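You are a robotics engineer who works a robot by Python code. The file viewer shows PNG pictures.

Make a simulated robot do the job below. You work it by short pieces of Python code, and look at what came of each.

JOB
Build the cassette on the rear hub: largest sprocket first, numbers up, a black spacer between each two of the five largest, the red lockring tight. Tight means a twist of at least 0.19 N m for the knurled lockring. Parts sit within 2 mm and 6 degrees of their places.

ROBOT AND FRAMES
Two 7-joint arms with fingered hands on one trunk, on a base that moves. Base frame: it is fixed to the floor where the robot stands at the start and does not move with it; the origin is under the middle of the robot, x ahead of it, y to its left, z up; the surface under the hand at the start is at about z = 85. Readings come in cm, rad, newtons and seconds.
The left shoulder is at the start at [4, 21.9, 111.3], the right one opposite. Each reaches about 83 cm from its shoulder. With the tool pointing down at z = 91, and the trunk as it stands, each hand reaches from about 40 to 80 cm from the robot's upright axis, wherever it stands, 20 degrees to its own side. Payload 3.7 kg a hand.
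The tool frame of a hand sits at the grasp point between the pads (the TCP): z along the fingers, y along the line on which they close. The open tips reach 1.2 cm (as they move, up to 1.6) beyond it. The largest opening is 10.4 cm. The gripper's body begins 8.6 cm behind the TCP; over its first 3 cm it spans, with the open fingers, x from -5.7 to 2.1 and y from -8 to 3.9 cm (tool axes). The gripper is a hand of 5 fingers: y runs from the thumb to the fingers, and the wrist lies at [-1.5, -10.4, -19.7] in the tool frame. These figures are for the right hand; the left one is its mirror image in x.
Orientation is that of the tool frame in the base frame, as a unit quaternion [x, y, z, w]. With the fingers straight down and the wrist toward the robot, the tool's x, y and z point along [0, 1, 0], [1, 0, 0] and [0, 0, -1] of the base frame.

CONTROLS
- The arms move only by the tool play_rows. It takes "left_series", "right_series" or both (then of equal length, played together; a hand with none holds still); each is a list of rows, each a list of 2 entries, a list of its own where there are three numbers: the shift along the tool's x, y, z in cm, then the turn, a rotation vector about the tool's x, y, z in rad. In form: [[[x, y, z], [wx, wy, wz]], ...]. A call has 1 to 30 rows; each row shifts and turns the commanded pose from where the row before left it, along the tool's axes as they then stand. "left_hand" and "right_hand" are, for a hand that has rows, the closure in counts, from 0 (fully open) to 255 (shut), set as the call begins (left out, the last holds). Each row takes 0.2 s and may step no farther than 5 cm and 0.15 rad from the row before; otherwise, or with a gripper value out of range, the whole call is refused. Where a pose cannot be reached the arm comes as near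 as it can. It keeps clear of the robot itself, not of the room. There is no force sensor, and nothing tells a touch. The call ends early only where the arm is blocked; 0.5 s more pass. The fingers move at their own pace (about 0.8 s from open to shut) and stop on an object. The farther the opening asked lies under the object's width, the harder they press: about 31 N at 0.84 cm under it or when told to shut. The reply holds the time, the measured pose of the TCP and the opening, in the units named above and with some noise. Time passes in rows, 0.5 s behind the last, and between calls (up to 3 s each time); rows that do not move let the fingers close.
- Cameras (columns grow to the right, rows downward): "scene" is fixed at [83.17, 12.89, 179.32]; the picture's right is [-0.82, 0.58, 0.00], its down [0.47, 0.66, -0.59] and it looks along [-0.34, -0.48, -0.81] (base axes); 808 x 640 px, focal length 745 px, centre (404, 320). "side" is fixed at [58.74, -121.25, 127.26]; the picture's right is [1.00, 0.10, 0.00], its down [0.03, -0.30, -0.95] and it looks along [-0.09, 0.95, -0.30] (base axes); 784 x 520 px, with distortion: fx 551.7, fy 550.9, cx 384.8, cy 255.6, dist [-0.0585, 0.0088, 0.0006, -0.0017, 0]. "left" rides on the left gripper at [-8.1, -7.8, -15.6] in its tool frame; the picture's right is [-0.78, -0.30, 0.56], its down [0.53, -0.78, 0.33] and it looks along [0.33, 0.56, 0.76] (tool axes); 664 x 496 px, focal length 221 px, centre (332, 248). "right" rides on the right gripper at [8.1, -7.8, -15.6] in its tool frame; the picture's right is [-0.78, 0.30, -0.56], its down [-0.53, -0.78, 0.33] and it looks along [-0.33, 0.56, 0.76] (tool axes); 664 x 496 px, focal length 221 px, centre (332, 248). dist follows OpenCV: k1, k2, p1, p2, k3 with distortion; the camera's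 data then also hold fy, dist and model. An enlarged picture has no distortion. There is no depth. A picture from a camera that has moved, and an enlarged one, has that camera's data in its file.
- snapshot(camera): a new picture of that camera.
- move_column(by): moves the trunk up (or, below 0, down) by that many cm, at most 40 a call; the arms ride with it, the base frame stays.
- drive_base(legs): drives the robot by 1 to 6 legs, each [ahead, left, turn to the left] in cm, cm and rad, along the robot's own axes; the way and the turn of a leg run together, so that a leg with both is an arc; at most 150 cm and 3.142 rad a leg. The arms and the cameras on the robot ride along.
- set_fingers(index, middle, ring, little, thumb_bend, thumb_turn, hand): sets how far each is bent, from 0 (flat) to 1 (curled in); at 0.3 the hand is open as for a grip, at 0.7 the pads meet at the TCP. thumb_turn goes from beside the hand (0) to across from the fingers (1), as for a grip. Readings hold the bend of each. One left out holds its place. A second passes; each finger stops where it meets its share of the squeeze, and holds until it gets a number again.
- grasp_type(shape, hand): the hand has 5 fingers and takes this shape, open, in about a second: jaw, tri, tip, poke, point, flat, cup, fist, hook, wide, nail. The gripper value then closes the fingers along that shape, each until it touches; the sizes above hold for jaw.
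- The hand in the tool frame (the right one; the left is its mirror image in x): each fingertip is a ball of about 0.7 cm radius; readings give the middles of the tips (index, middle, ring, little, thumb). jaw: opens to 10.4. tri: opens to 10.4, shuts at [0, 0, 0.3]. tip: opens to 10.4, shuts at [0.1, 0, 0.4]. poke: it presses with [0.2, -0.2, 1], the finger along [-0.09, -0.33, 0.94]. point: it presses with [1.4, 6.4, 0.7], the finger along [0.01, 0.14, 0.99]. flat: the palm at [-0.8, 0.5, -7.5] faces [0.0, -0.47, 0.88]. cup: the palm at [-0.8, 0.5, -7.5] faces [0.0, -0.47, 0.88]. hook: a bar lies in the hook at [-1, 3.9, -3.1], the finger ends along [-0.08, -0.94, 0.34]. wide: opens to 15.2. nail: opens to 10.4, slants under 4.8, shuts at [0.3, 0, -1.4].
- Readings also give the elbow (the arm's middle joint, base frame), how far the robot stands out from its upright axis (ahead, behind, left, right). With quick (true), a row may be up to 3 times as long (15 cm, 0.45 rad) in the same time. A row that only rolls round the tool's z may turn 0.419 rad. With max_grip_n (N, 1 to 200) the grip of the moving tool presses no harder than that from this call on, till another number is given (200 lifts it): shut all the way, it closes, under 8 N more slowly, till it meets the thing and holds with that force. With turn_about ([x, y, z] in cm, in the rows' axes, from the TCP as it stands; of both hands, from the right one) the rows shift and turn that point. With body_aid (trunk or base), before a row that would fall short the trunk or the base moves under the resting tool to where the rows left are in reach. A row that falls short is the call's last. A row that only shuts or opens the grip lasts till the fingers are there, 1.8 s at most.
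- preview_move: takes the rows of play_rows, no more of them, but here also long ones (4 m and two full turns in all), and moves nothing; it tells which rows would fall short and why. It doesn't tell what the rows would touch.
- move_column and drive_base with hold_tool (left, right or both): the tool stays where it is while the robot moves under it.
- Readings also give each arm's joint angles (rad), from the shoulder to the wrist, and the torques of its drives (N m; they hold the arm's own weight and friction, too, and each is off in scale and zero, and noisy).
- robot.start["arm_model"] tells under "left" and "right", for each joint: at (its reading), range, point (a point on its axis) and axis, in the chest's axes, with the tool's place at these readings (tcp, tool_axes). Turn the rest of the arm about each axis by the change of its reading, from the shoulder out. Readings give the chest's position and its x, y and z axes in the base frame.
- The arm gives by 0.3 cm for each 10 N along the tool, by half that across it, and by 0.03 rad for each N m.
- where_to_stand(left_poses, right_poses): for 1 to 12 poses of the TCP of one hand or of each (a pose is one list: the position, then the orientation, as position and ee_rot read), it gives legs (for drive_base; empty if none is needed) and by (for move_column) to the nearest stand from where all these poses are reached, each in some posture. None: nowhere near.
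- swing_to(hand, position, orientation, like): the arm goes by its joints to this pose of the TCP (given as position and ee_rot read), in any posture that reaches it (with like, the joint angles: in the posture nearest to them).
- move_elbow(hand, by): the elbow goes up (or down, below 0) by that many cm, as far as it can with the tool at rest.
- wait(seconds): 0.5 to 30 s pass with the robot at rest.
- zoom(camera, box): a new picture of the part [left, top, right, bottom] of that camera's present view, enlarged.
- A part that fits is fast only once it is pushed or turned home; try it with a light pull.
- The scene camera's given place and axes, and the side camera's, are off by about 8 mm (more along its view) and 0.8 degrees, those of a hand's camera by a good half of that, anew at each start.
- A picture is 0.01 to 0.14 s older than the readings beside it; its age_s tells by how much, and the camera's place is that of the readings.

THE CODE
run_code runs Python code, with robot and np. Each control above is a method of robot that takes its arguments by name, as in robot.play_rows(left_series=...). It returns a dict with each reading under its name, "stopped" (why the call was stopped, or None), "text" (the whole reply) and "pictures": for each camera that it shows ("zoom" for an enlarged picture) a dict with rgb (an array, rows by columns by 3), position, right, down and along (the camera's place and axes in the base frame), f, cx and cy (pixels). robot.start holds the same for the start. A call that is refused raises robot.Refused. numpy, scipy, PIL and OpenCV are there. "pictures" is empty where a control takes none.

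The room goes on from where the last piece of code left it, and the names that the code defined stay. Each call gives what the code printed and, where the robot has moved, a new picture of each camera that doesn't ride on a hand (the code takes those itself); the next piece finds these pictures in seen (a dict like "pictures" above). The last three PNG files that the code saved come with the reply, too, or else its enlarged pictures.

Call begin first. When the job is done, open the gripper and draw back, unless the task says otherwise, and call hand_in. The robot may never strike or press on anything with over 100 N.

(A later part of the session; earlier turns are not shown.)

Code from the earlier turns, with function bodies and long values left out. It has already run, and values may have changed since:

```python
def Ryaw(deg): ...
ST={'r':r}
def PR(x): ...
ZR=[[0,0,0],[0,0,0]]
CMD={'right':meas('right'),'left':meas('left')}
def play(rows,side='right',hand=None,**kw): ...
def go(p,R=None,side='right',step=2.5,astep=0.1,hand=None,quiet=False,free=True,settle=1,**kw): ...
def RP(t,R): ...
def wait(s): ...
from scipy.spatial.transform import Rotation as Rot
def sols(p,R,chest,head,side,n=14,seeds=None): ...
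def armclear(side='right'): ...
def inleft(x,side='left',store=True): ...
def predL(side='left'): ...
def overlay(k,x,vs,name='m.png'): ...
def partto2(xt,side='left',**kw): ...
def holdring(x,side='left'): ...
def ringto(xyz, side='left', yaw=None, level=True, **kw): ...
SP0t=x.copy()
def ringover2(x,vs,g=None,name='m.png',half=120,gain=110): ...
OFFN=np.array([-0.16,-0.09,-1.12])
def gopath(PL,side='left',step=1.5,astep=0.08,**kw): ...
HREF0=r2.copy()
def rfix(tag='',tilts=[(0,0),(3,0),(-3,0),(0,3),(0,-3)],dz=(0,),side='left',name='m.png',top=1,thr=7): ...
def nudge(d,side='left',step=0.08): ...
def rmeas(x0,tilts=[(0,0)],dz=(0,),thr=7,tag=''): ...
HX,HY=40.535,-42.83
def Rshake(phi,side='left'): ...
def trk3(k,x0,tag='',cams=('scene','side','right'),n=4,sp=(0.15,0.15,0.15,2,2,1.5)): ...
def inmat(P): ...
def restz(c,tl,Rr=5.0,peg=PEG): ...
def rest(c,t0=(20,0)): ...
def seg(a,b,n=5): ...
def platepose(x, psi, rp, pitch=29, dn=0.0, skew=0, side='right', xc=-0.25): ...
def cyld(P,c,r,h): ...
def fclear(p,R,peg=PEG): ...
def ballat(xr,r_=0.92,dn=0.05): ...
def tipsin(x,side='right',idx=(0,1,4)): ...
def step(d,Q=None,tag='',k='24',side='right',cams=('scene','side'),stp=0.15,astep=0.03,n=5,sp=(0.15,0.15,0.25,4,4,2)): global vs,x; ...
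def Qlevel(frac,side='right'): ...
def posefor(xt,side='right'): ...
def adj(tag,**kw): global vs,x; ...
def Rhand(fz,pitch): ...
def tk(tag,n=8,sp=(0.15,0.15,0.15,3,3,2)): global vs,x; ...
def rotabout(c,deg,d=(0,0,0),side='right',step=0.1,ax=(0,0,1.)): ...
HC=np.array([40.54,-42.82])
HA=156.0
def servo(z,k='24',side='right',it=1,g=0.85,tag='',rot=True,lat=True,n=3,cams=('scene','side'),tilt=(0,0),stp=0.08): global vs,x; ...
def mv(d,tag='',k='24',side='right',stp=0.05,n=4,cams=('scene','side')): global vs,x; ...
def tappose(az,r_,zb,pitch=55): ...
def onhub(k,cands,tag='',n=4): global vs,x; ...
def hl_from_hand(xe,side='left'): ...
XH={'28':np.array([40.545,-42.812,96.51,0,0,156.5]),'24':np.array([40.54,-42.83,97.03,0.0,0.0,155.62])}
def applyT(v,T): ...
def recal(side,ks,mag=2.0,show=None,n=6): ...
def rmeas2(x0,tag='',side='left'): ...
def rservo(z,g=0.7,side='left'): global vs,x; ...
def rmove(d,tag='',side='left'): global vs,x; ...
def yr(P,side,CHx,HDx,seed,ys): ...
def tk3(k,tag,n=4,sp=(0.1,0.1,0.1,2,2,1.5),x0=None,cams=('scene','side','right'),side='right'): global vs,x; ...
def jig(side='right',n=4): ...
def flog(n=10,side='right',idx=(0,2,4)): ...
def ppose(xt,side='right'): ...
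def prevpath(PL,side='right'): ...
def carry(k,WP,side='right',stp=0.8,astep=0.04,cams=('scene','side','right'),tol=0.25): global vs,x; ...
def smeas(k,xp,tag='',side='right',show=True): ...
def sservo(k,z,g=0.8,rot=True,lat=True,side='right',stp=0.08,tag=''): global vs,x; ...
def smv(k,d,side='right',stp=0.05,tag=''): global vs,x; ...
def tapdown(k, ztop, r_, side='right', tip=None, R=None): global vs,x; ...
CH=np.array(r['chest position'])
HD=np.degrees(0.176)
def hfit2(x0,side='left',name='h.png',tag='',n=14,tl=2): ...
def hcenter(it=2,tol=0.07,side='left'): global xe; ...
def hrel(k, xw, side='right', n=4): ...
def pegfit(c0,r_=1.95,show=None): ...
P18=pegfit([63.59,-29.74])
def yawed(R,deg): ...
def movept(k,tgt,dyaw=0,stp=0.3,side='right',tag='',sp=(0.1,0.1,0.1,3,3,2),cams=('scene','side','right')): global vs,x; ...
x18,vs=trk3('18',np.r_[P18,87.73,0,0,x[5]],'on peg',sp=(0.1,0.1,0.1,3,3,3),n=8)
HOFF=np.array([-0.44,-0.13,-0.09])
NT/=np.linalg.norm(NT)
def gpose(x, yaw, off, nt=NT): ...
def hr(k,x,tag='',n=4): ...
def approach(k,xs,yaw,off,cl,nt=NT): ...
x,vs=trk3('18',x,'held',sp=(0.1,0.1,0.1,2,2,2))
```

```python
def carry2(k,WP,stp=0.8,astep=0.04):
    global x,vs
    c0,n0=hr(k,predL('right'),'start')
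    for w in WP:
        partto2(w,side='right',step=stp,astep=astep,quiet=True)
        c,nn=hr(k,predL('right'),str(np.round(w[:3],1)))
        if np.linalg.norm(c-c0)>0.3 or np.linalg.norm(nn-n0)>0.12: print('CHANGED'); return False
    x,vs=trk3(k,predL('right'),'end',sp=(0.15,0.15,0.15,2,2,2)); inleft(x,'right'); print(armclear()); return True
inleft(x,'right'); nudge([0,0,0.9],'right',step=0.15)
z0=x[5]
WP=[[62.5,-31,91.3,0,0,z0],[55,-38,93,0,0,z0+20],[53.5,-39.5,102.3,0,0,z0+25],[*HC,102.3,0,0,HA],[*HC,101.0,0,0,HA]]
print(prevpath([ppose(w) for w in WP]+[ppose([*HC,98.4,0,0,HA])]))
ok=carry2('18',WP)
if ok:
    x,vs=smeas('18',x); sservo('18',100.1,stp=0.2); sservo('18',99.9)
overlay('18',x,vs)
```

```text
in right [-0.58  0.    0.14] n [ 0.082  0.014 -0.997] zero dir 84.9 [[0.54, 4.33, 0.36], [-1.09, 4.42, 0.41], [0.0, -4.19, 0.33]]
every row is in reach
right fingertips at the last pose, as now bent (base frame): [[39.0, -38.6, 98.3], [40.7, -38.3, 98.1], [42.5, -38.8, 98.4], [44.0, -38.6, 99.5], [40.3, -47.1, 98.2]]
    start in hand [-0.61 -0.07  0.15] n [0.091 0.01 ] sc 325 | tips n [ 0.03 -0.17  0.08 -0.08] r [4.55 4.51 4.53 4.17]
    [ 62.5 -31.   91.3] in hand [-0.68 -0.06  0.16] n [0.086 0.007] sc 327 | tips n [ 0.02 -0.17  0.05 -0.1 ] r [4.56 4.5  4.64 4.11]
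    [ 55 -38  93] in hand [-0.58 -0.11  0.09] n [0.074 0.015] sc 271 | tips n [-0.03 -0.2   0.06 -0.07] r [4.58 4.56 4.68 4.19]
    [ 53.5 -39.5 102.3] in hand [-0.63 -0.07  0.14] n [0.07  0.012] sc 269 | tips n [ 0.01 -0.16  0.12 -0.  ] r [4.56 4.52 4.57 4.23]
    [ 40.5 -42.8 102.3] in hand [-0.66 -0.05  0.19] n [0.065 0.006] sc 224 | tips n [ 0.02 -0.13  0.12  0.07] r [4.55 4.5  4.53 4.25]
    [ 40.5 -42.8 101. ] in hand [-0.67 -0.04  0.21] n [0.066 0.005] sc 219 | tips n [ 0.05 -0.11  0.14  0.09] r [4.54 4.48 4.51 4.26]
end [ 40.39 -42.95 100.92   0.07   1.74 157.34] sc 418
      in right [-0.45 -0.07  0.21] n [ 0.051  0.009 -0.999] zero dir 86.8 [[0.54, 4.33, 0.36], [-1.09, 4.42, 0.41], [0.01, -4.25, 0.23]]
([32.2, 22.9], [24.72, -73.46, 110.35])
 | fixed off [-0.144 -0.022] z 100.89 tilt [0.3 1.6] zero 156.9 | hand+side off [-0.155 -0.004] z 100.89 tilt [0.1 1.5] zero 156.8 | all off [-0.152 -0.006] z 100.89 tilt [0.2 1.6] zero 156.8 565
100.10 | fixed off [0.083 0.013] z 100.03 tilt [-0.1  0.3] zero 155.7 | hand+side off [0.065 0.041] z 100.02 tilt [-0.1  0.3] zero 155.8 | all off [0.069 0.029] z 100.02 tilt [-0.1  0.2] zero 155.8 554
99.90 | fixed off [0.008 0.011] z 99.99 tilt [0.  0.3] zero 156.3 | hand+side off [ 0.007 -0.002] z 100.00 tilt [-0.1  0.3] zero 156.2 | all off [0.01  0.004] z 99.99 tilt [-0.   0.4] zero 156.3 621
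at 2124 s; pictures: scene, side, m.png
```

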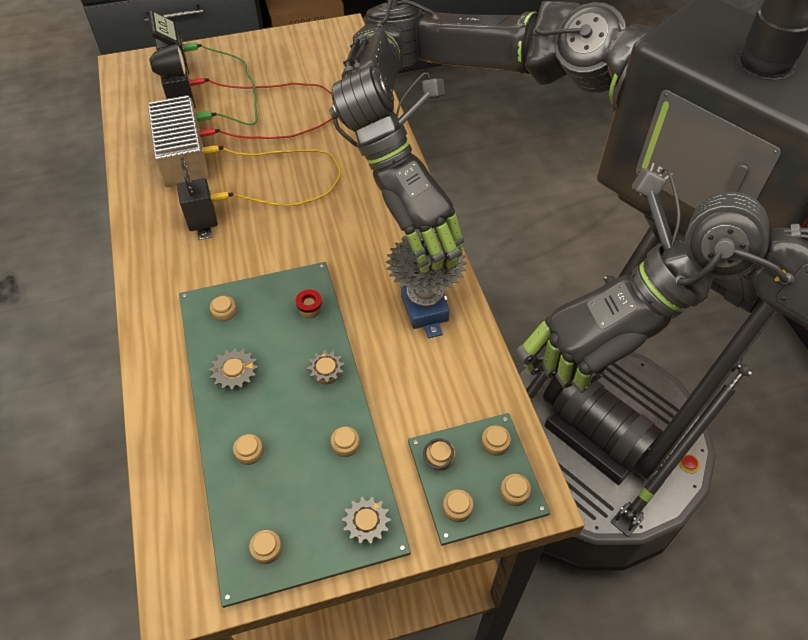

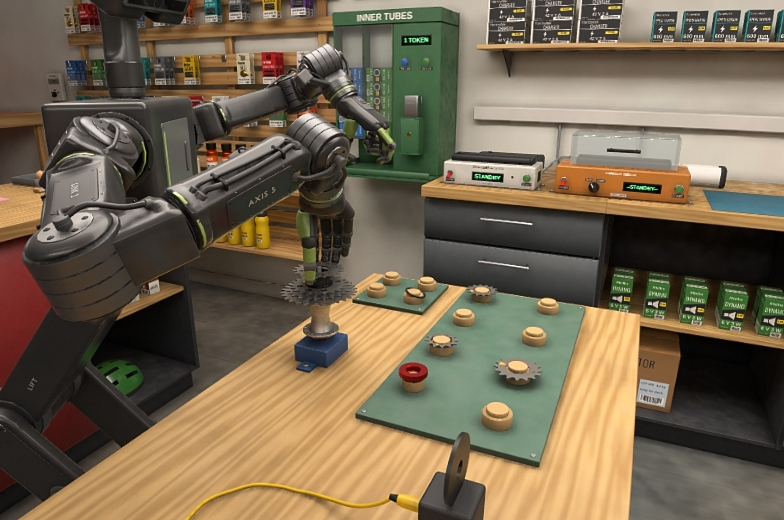

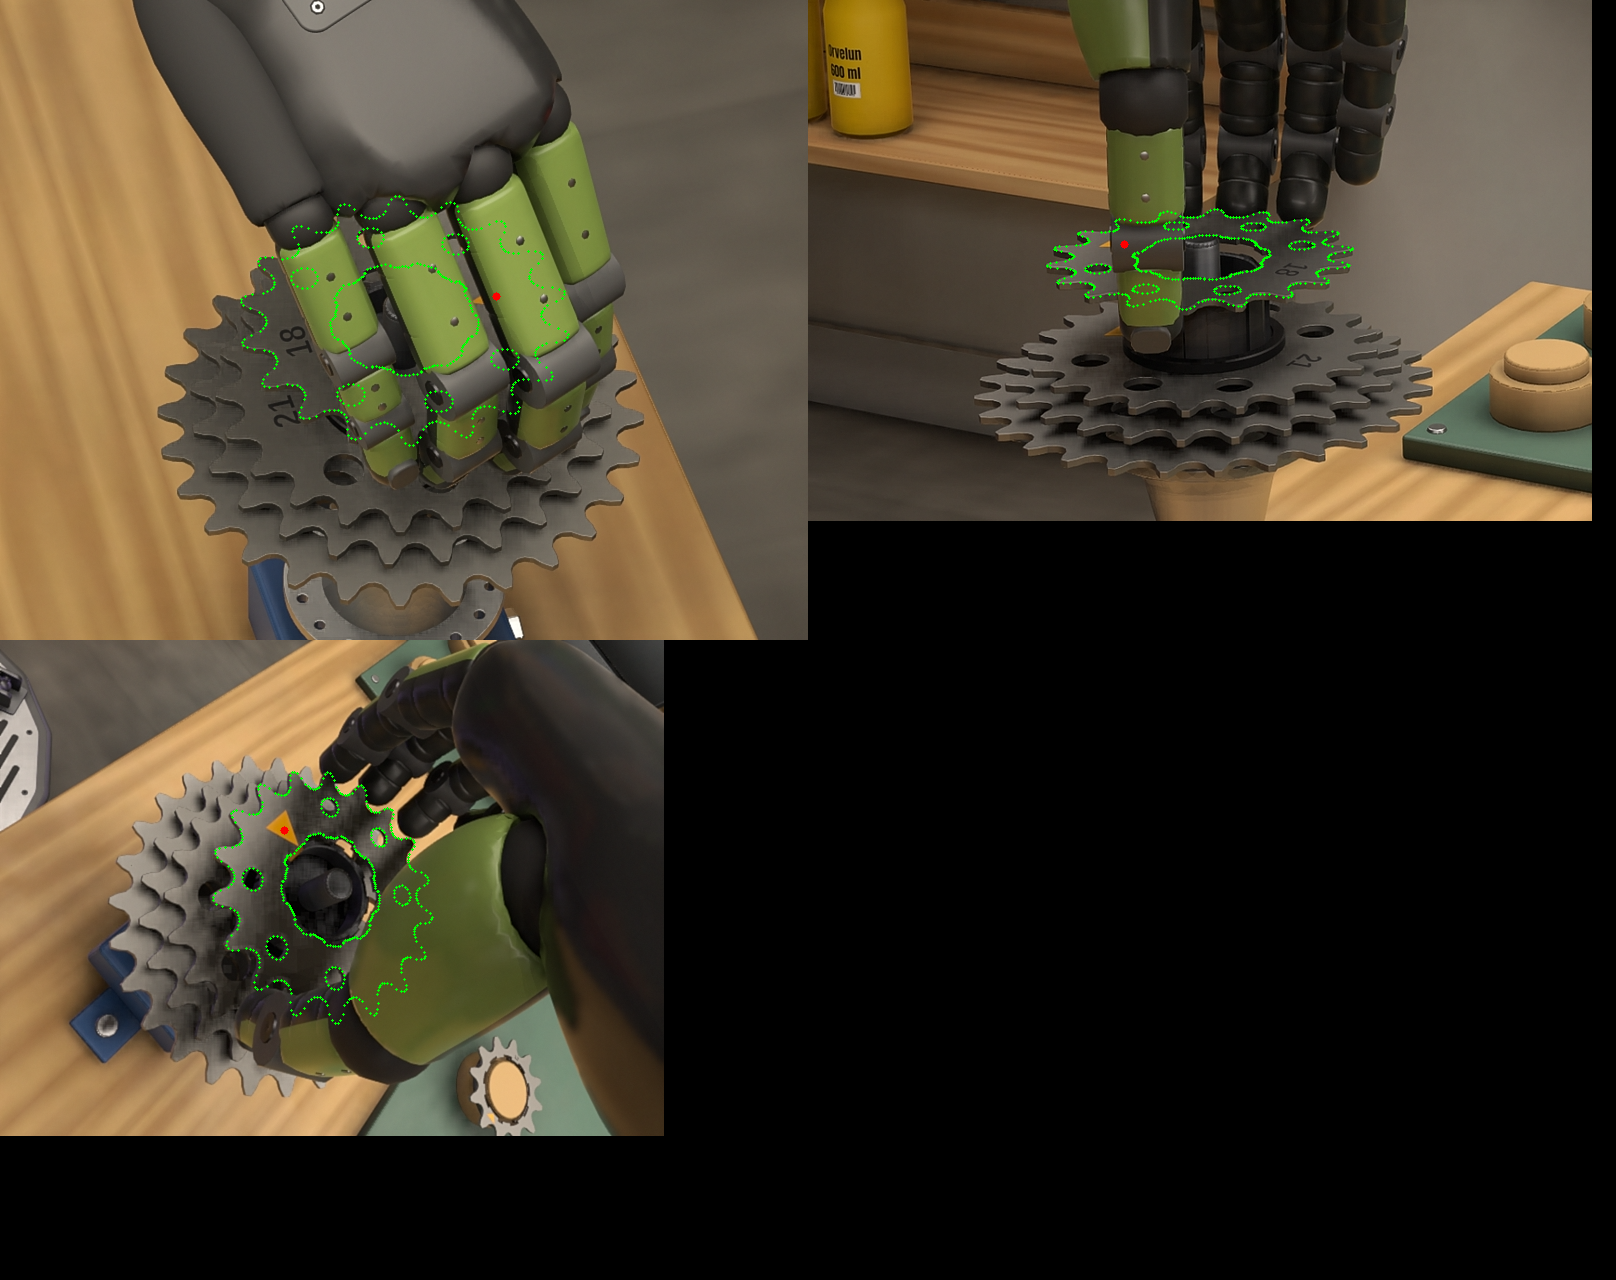

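```python
def insert(k,ztouch=99.74,maxit=6):
    global x,vs
    sservo(k,ztouch+0.08,g=0.6,rot=False)
    for i in range(3):
        if np.linalg.norm(x[:2]-HC)<0.035: break
        sservo(k,ztouch+0.07,g=0.6,rot=False)
    sservo(k,ztouch-0.15,g=0.4,rot=False)
    for i in range(maxit):
        if x[2]<ztouch-0.1: print('engaged'); return True
        e=HC-x[:2]; d=e*0.7
        if np.linalg.norm(e)<0.025: smv(k,[d[0],d[1],-0.05])
        else: smv(k,[d[0],d[1],0])
        if np.hypot(*x[3:5])>5: print('tilted'); return False
    return x[2]<ztouch-0.1
ok=insert('18'); hr('18',x); overlay('18',x,vs)
```

```text
99.82 | fixed off [0.021 0.012] z 99.83 tilt [0.  0.4] zero 156.4 | hand+side off [0.004 0.026] z 99.83 tilt [-0.   0.3] zero 156.4 | all off [0.006 0.026] z 99.83 tilt [0.  0.3] zero 156.4 582
99.59 | fixed off [ 0.014 -0.034] z 99.68 tilt [0.3 0.4] zero 156.2 | hand+side off [ 0.016 -0.047] z 99.69 tilt [0.1 0.4] zero 156.1 | all off [ 0.017 -0.039] z 99.69 tilt [0.2 0.4] zero 156.2 571
[-0.01  0.03  0.  ] | fixed off [ 0.005 -0.046] z 99.69 tilt [0.3 0.4] zero 156.3 | hand+side off [ 0.008 -0.047] z 99.69 tilt [0.  0.3] zero 156.1 | all off [ 0.013 -0.039] z 99.68 tilt [0.2 0.4] zero 156.2 573
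[-0.01  0.03  0.  ] | fixed off [-0.002 -0.015] z 99.59 tilt [0.  0.7] zero 156.2 | hand+side off [-0.006 -0.014] z 99.59 tilt [-0.   0.6] zero 156.1 | all off [-0.002 -0.012] z 99.59 tilt [-0.   0.7] zero 156.2 616
engaged
     in hand [-0.63 -0.09  0.12] n [0.056 0.01 ] sc 257 | tips n [-0.04 -0.18  0.09 -0.03] r [4.58 4.53 4.51 4.21]
at 2128 s; pictures: scene, side, m.png
```

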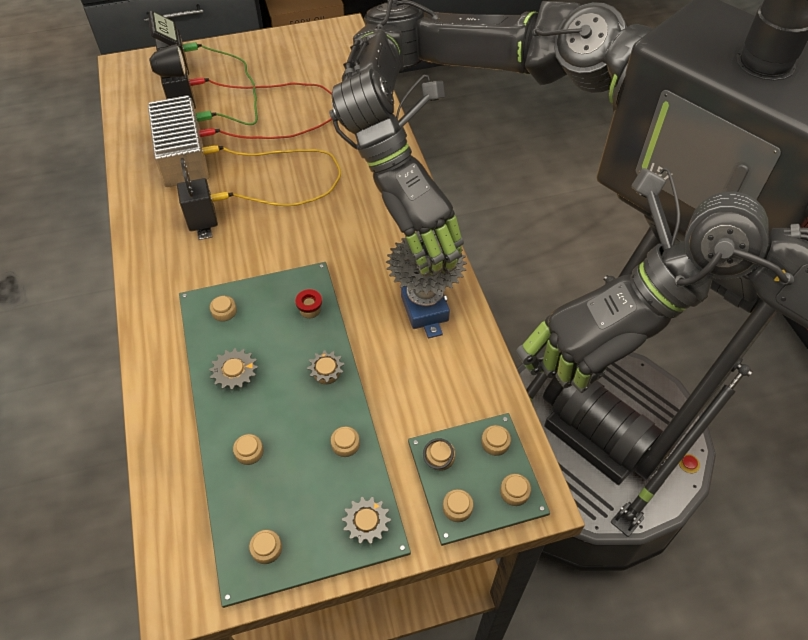

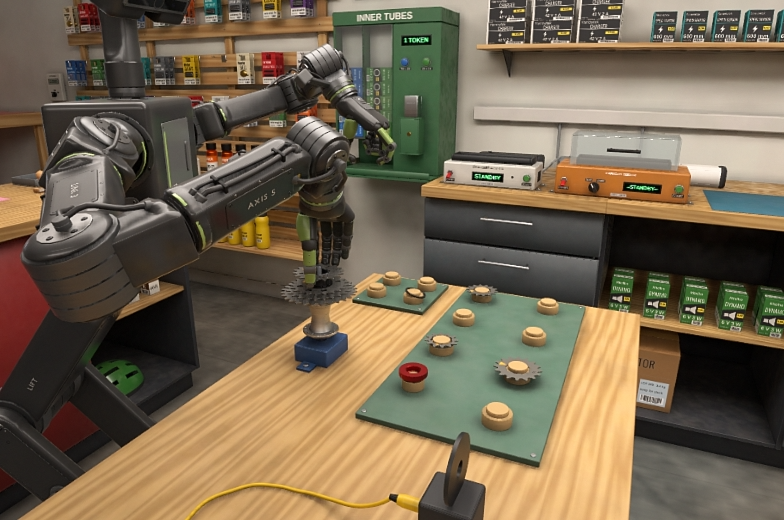

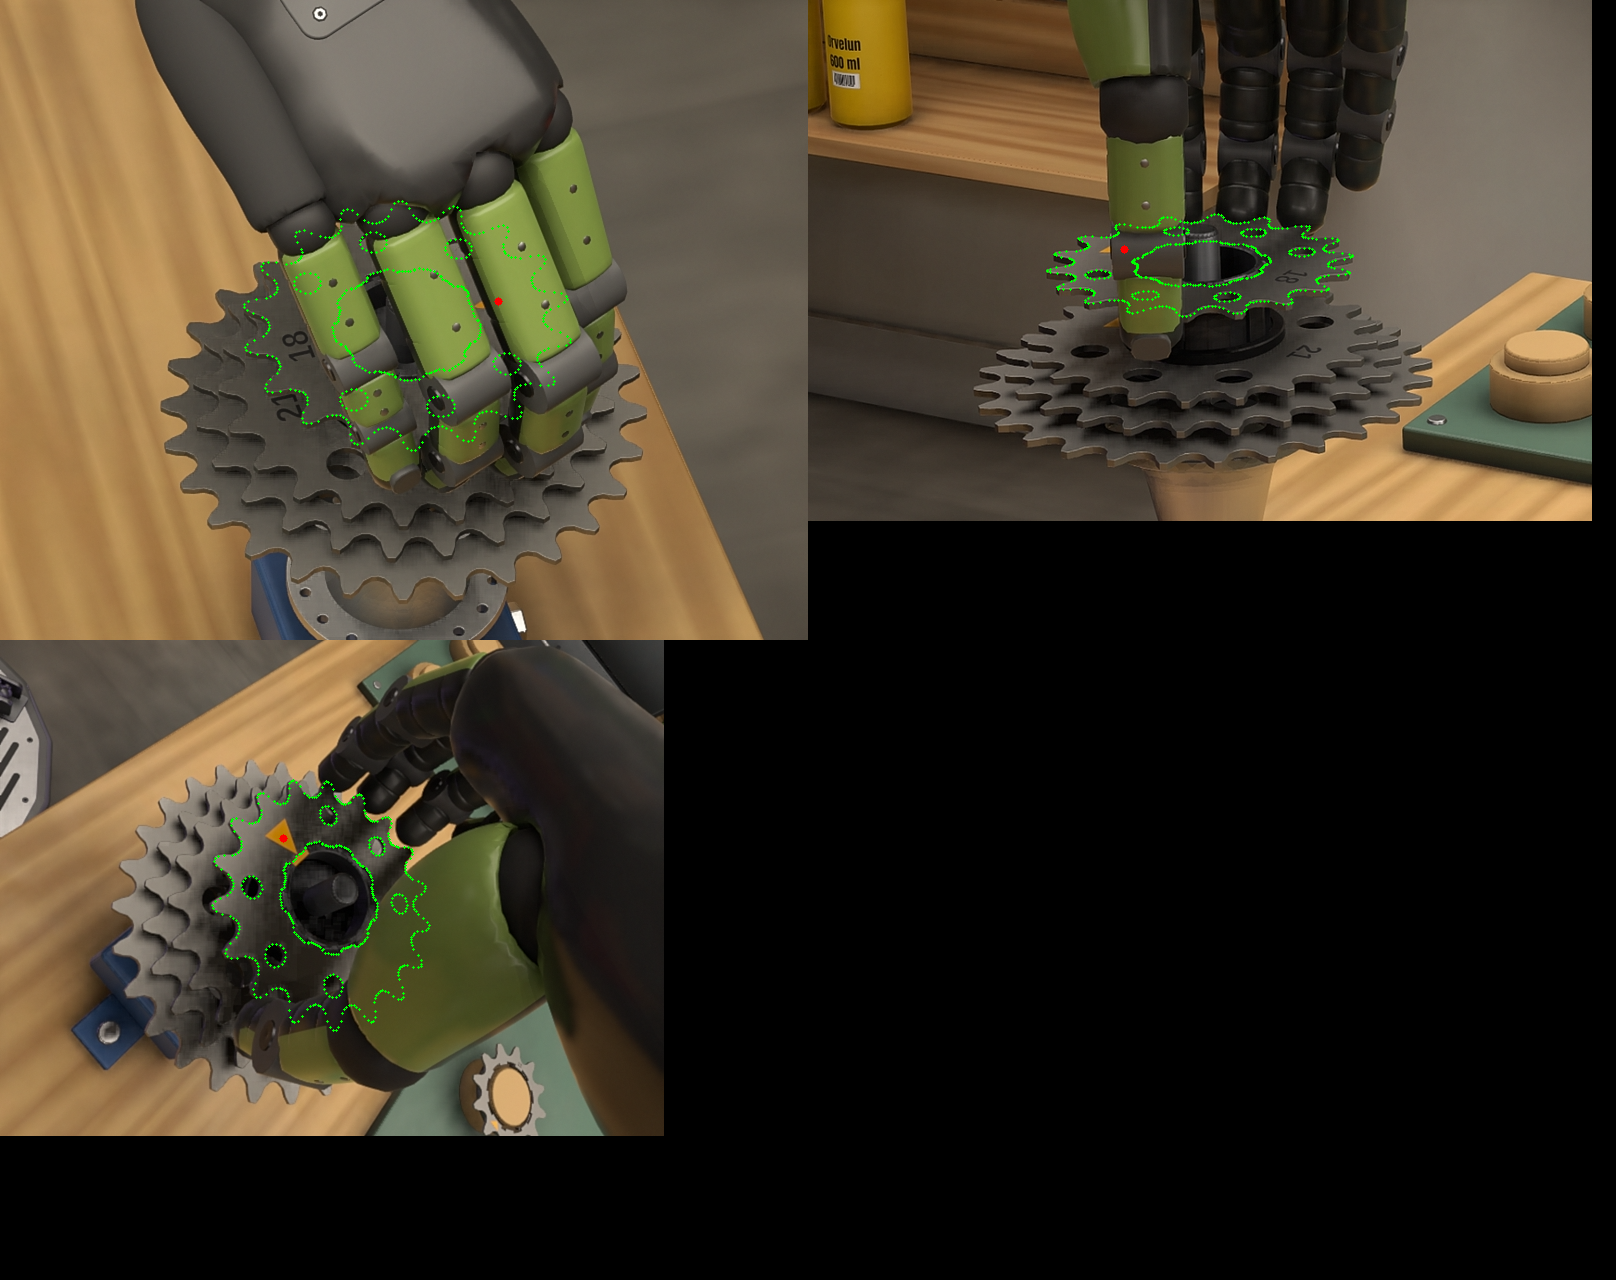

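```python
def slide(k,zend):
    while x[2]>zend+0.05:
        z_=x[2]; dz=min(0.2,x[2]-zend); smv(k,[0,0,-dz],stp=0.08)
        if (z_-x[2]<0.3*dz and dz>0.12) or np.hypot(*x[3:5])>5: print('stalled'); return False
    return True
def release(k,ztop,cl):
    r=play([ZR]*4,'right',cl,max_grip_n=200); nudge([0,0,3.5],'right',step=0.4)
    onhub(k,[[*HC,ztop,0,0,HA]]+[[*HC,ztop+0.35,a,b,HA] for a,b in ((7,0),(-7,0),(0,7),(0,-7))],'released')
if slide('18',98.68): release('18',98.06,56)
overlay('18',x,vs)
```

```text
[ 0.   0.  -0.2] | fixed off [-0.003 -0.022] z 99.38 tilt [-0.   1.3] zero 156.4 | hand+side off [-0.008 -0.019] z 99.39 tilt [-0.1  1.2] zero 156.3 | all off [-0.005 -0.018] z 99.38 tilt [-0.   1.3] zero 156.3 551
[ 0.   0.  -0.2] | fixed off [ 0.024 -0.018] z 99.17 tilt [0.  1.4] zero 156.1 | hand+side off [ 0.018 -0.019] z 99.18 tilt [-0.1  1.4] zero 156.0 | all off [ 0.021 -0.017] z 99.17 tilt [-0.   1.4] zero 156.1 539
[ 0.   0.  -0.2] | fixed off [-0.011 -0.006] z 98.93 tilt [-0.   1.6] zero 156.6 | hand+side off [-0.032  0.038] z 98.92 tilt [0.1 1.5] zero 156.7 | all off [-0.028  0.027] z 98.92 tilt [0.1 1.5] zero 156.7 473
[ 0.   0.  -0.2] | fixed off [ 0.007 -0.016] z 98.81 tilt [-0.1  3.2] zero 156.2 | hand+side off [-0.001 -0.02 ] z 98.82 tilt [-0.2  3.3] zero 156.3 | all off [ 0.006 -0.017] z 98.82 tilt [-0.1  3.3] zero 156.3 465
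[ 0.    0.   -0.14] | fixed off [-0.003  0.001] z 98.68 tilt [0.  2.5] zero 156.4 | hand+side off [-0.02   0.018] z 98.68 tilt [0.1 2.6] zero 156.7 | all off [-0.013  0.005] z 98.68 tilt [0.  2.5] zero 156.6 473
released [ 40.54 -42.8   98.06   0.13   0.13 155.26] sc 565
at 2138 s; pictures: scene, side, m.png
```

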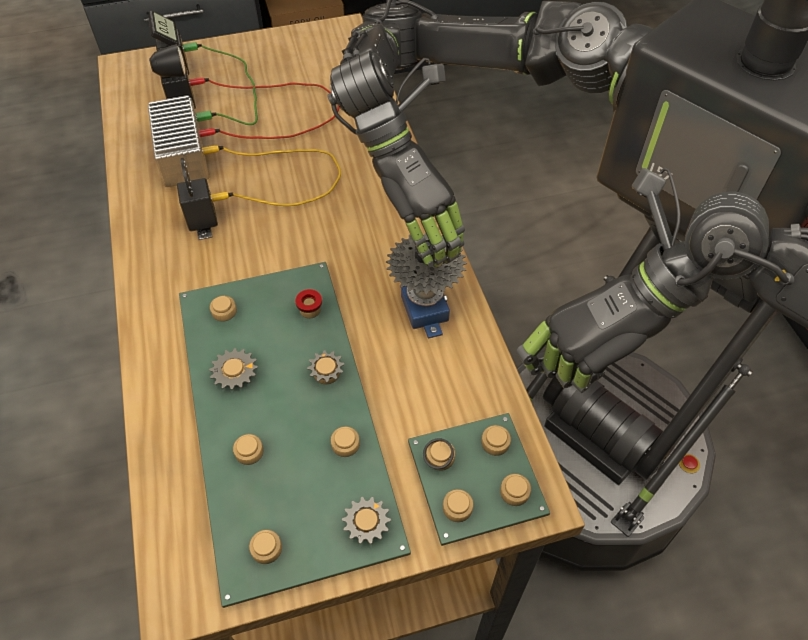

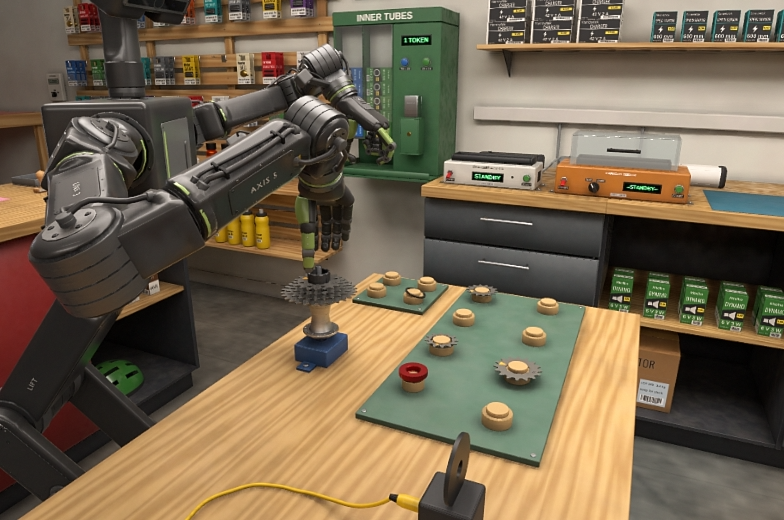

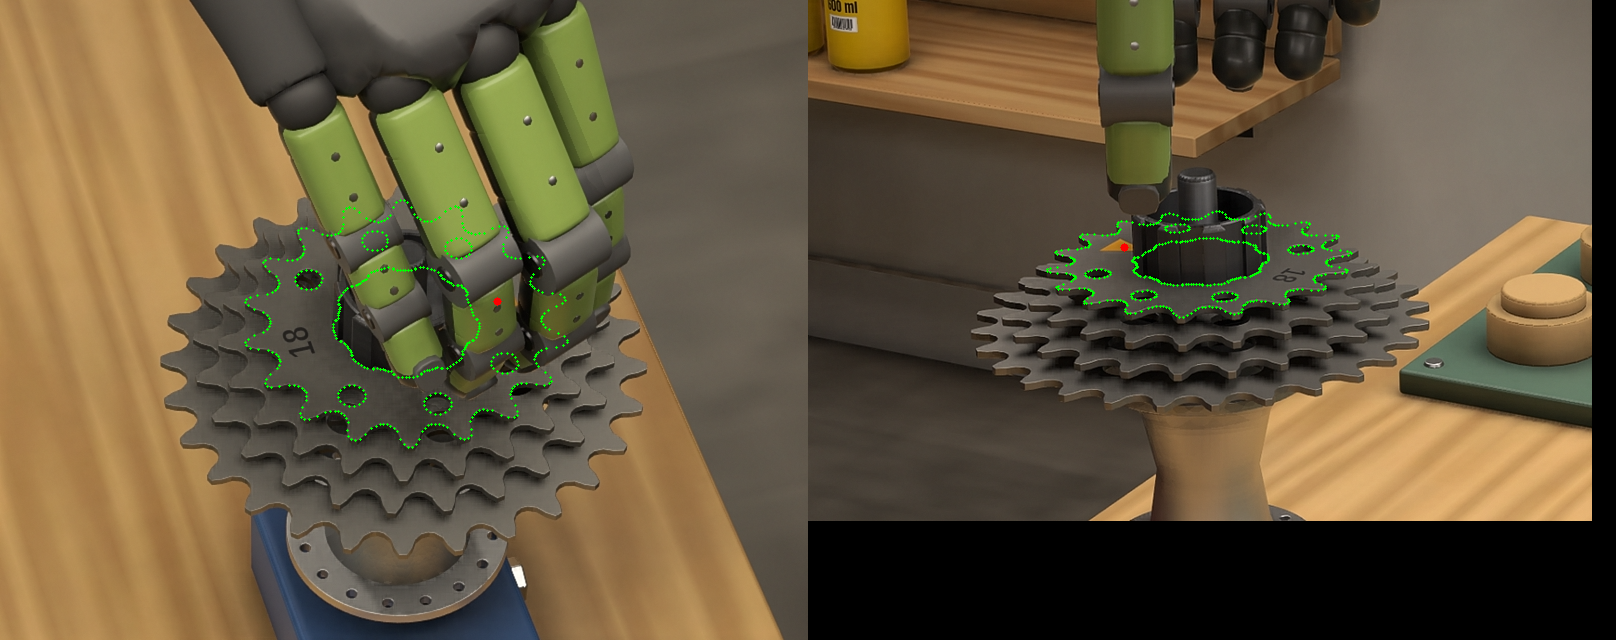

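```python
nudge([0,0,3],'right',step=1.0)
gopath([([52,-48,107],Ryaw(70)),([65,-58,108.5],Ryaw(40))],'right',step=2.0)
for k_,z_ in (('18',98.06),('21',97.54),('24',97.03)):
    onhub(k_,[[*HC,z_,0,0,HA]],k_); XH[k_]=np.r_[x[:3],0,0,x[5]]
STK=['18','21','24','28']
xs,vs=rmeas(SP0t,tilts=[(0,0),(2,0),(-2,0),(0,2),(0,-2)],dz=(0,0.05)); print(xs)
Rs_=PR(xs)[1]
for y_ in (-70,-80,-90):
    Rl=Rs_@Ryaw(y_); s=sols(xs[:3]-Rl@OFFN,Rl,CH,HD,'left',n=0,seeds=[np.array([1.3,0.32,-1.35,1.02,1.81,-1.14,-0.98])]); print(y_,[(round(a[0],2),np.round(a[1],2),np.round(a[2])) for a in s[:1]])
ringover2(xs,vs,half=140,gain=170)
```

```text
q [1.375, 0.963, -0.752, 1.114, 1.447, -1.52, -0.466] [32.05, -68.36, 114.83] [1.22, -26.01, 116.96]
   err [ 0.1  -0.01  0.01] [-0.07  0.03  0.14] [[0.57, 4.68, 0.42], [-1.09, 4.88, 0.38], [-0.03, -4.9, 0.32]]
18 [ 40.54 -42.8   98.07   0.09   0.09 155.31] sc 717
21 [ 40.54 -42.8   97.53  -0.     0.05 156.3 ] sc 435
24 [ 40.54 -42.84  97.02   0.06   0.04 155.6 ] sc 464
 off [14.063 22.224] z 87.97 tilt [-0.5 17. ] [164, 105]
[ 54.598 -20.606  87.966  -0.456  17.02    0.   ]
-70 [(np.float64(0.46), array([ 1.31,  0.06, -1.4 ,  0.73,  1.86, -1.25, -0.76]), array([ 32.,   2., 110.]))]
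-80 [(np.float64(0.35), array([ 1.31, -0.05, -1.37,  0.49,  1.93, -1.39, -1.05]), array([ 32.,  -2., 110.]))]
-90 []
at 2143 s; pictures: scene, side, m.png
```

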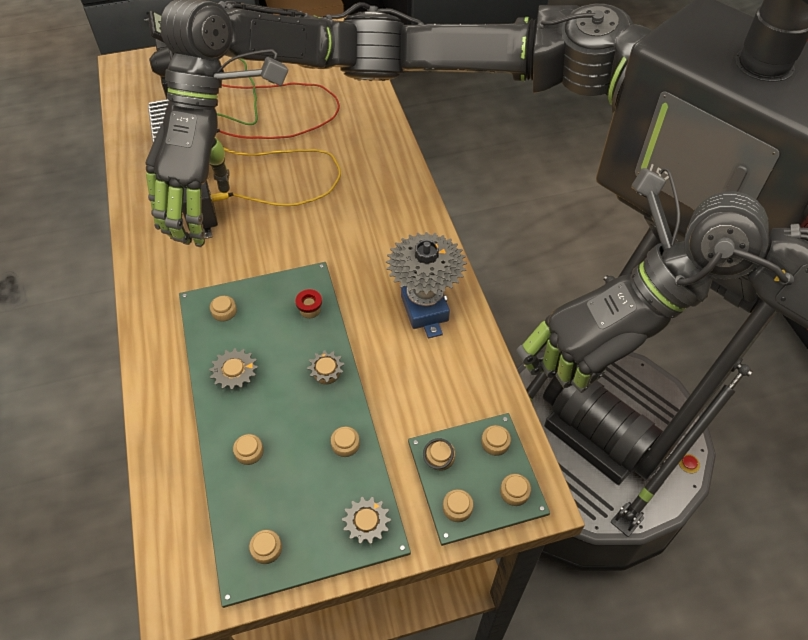

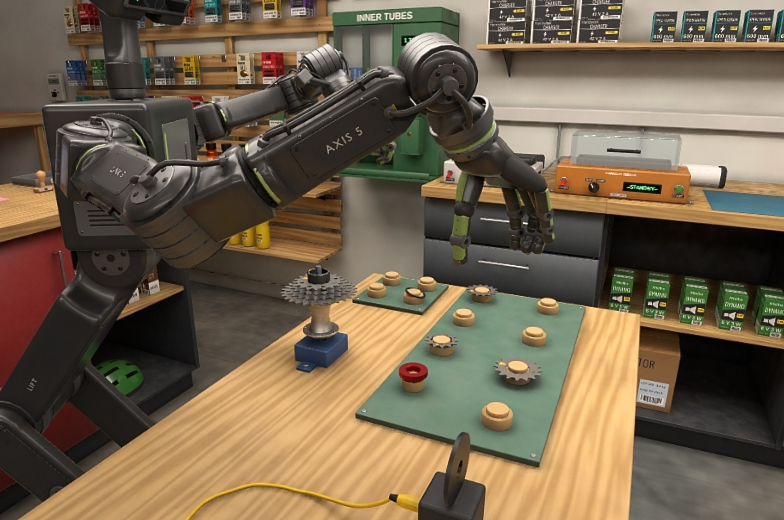

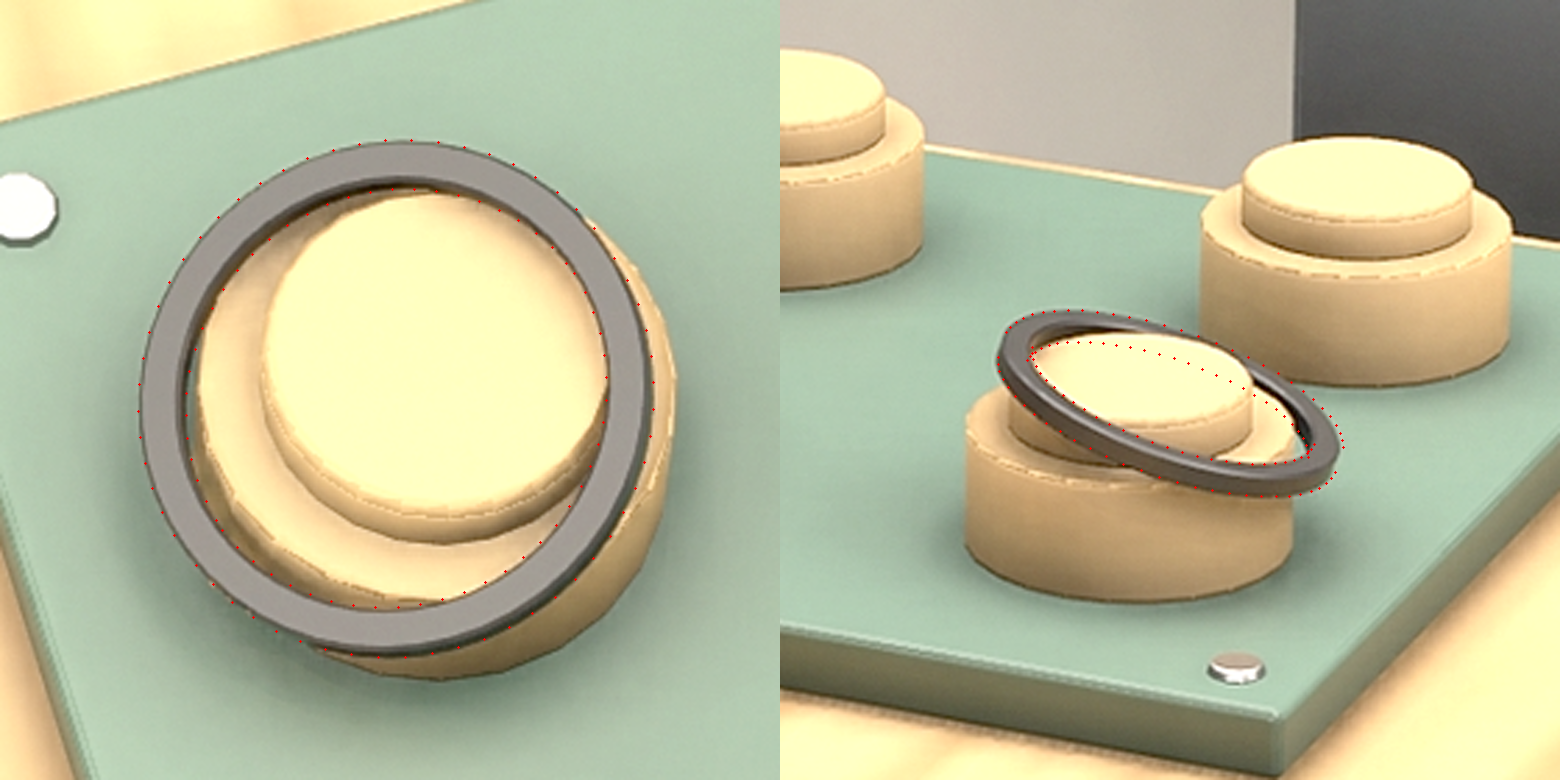

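```python
r=play([ZR]*3,'left',140,max_grip_n=200); print(r['left_width'],r['left_shape'])
Rl=Rs_@Ryaw(-70); pl=xs[:3]-Rl@OFFN; nz=Rs_[:,2]
print(prevpath([([52,-16,100],Ryaw(-50)),(pl+3*nz,Rl),(pl,Rl)],'left'))
gopath([([52,-16,100],Ryaw(-50)),(pl+3*nz,Rl)],'left',step=2.0)
go(pl+1.2*nz,Rl,side='left',step=0.5)
go(pl+0.15*nz,Rl,side='left',step=0.3,free=False,settle=2)
xe,v=hfit2(HREF0,n=24)
hcenter(3)
```

```text
4.8 nail
every row is in reach
left fingertips at the last pose, as now bent (base frame): [[55.8, -23.6, 87.9], [56.5, -19.9, 91.2], [58.1, -19.1, 91.6], [59.3, -18.6, 91.8], [53.8, -17.8, 88.5]]
q [1.356, 0.065, -1.372, 0.744, 1.859, -1.297, -0.733] [31.95, 2.21, 110.75] [1.38, -26.06, 117.2]
   err [-0.02  0.05 -0.11] [ 0.12 -0.1   0.  ] [[-0.11, 3.1, -1.36], [0.84, -0.39, -4.82], [-0.1, -3.12, -1.4]]
go left [ 54.794 -20.635  87.989] yaw -70.8 err [0.09 0.05 0.03] [ 0.18 -0.14  0.12] q [ 1.33  0.07 -1.37  0.76  1.85 -1.28 -0.74]
go left [ 54.487 -20.643  86.985] yaw -70.8 err [-0.08  0.   -0.07] [ 0.18 -0.14  0.12] q [ 1.32  0.08 -1.41  0.78  1.87 -1.24 -0.74]
 hand diff [-0.03 -0.13  0.1 ] tilt [-0.9 -0.2] [153] [153, 150, 124, 117, 104]
 hand diff [-0.05 -0.05 -0.04] tilt [-0.3 -0. ] [149] [149, 149, 149, 144, 143]
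at 2151 s; pictures: scene, side, h.png
```

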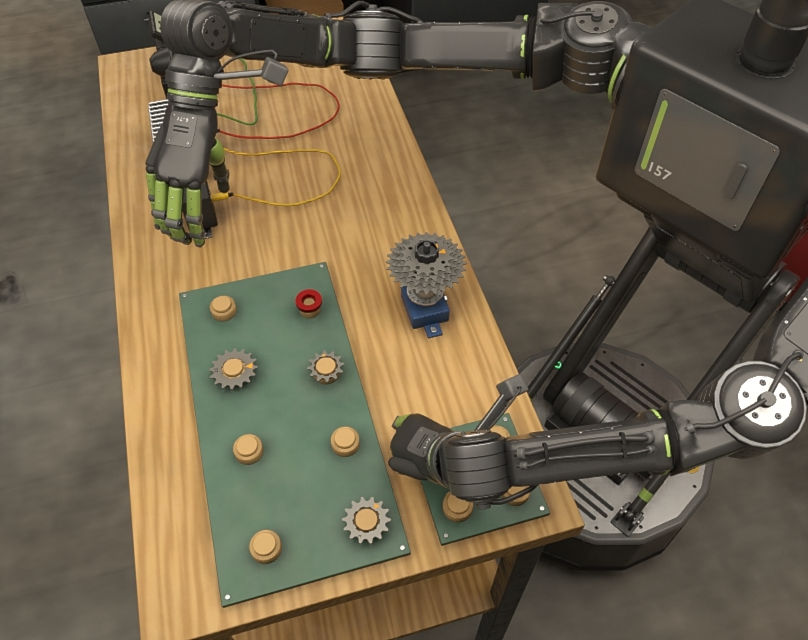

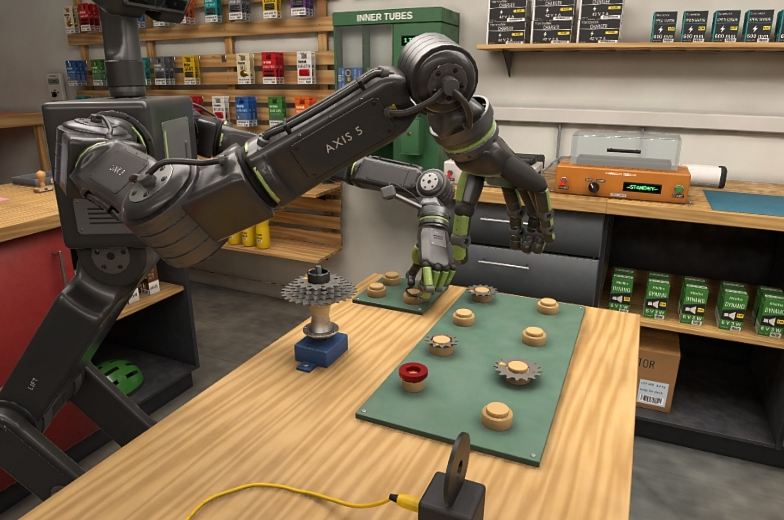

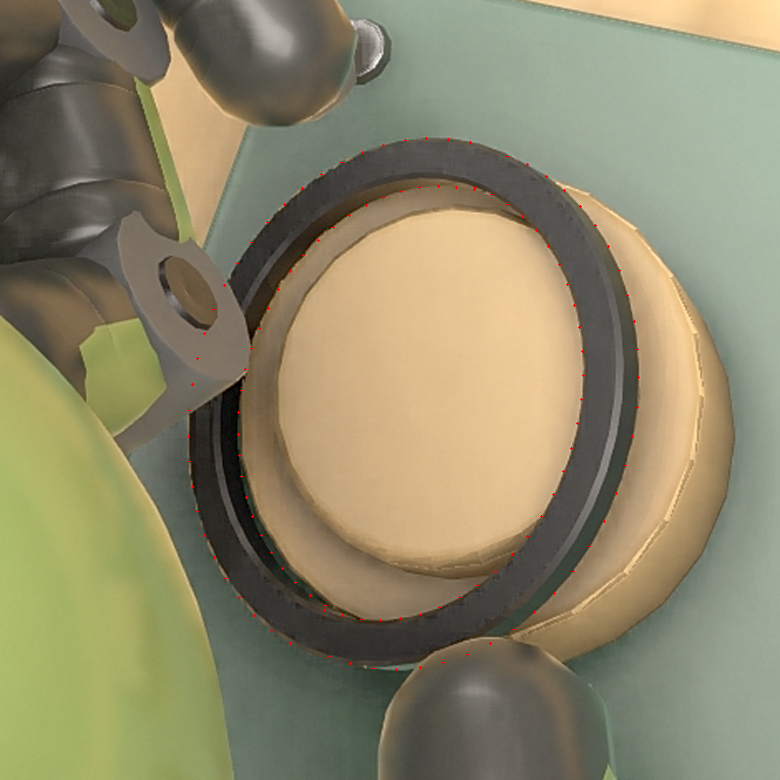

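```python
nudge(CMD['left'][1]@np.array([-0.06,-0.03,-0.08]),'left'); xe,v=hfit2(HREF0,n=10)
r=play([ZR]*6,'left',255,max_grip_n=5); print(r['left_width'],r['left_fingertips'])
xe,v=hfit2(HREF0,tag='closed',n=12)
nudge([0,0,0.3],'left',step=0.15); xe,v=hfit2(xe,tag='0.3',n=10,tl=4)
nudge([0,0,0.9],'left',step=0.2); xe,v=hfit2(xe,tag='1.2',n=10,tl=4); print(ST['r']['left_width'])
```

```text
hand diff [0.01 0.08 0.  ] tilt [-0.3 -0.1] [158] [158, 146, 145, 143, 114]
3.52 [[-0.27, 2.51, -1.31], [0.92, -0.23, -5.75], [2.46, -0.64, -6.38], [3.73, -0.59, -6.89], [-0.24, -2.68, -1.47]]
closed hand diff [0.1  0.04 0.14] tilt [-1.8  1. ] [136] [136, 130, 130, 129, 128]
0.3 hand diff [0.08 0.01 0.11] tilt [-1.3  0.3] [138] [138, 133, 130, 129, 92]
1.2 hand diff [ 0.06 -0.02  0.06] tilt [-1.   0.2] [156] [156, 156, 156, 155, 155]
3.5
at 2157 s; pictures: scene, side, h.png
```

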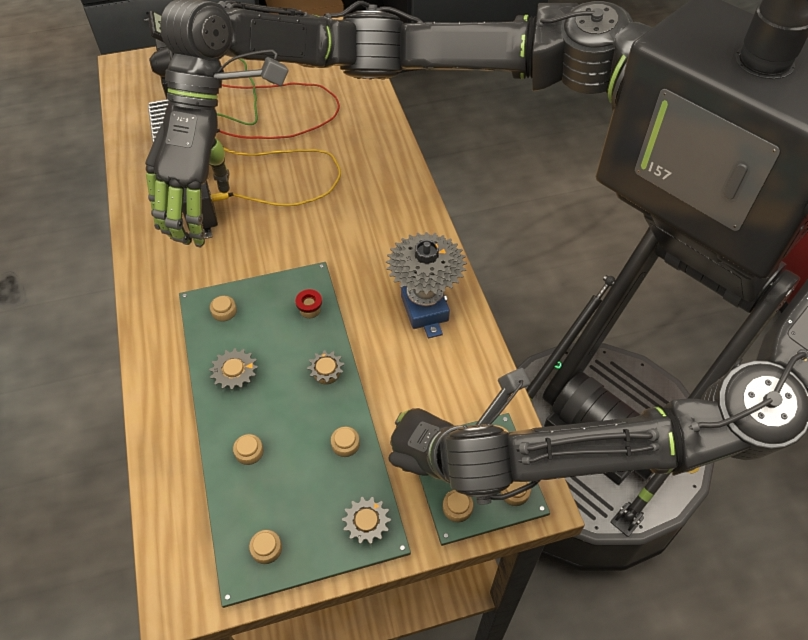

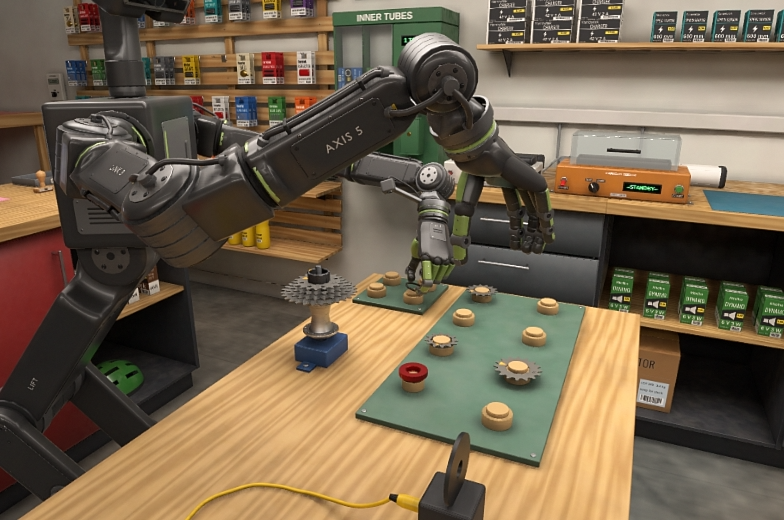

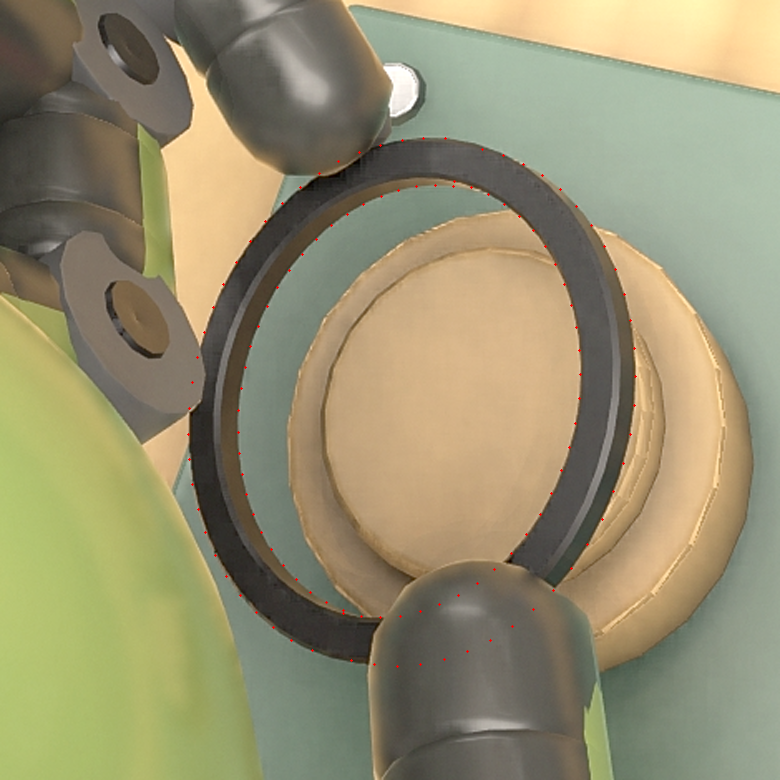

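```python
nudge([0,0,2],'left',step=0.5)
PLc=[([52,-24,95],Ryaw(-58)),([48.5,-36,101.5],Ryaw(-42))]
gopath(PLc,'left',step=1.2,astep=0.05)
xe,v=hfit2(xe,tag='carried',n=10,tl=3); hl_from_hand(xe)
ringto([HX,HY,102.0],yaw=-40,step=0.7)
xe,v=hfit2(xe,tag='over hub',n=10,tl=3); hl_from_hand(xe)
x,vs=rfix('over',dz=(0,0.15,-0.15,-0.3),name=None)
holdring(x)
ringto([HX,HY,100.3],step=0.3,free=False,settle=2)
xp=predL('left'); xp[5]=0
x,vs=rmeas2(xp,'100.3')
rservo(100.05); rservo(99.96)
ringover2(x,vs,half=235,gain=170)
```

```text
q [1.693, 0.012, -1.553, 1.518, 1.288, -1.07, 0.7] [32.66, 0.27, 120.44] [1.3, -26.1, 116.6]
   err [-0.1  -0.02  0.01] [-0.11 -0.14  0.  ] [[-0.19, 2.36, -1.33], [0.92, -0.23, -5.75], [-0.1, -2.64, -1.43]]
carried hand diff [ 0.07 -0.05  0.06] tilt [-1.8 -0.7] [162] [162, 160, 159, 158, 155]
over hub hand diff [ 0.06 -0.08  0.09] tilt [-1.8 -1.1] [161] [161, 160, 159, 159, 155]
over pred [ 40.48 -42.82 101.94   0.34  -0.23]     [58, 89] [ 40.59 -42.7  101.61   0.53   0.66]
100.3 off [ 0.07  -0.015] z 100.41 tilt [0.9 0.3] [143, 115]
100.05 off [0.064 0.079] z 100.08 tilt [0.8 0.5] [133, 119]
99.96 off [0.087 0.064] z 99.95 tilt [0.9 0.3] [156, 109]
at 2171 s; pictures: scene, side, h.png, m.png
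```

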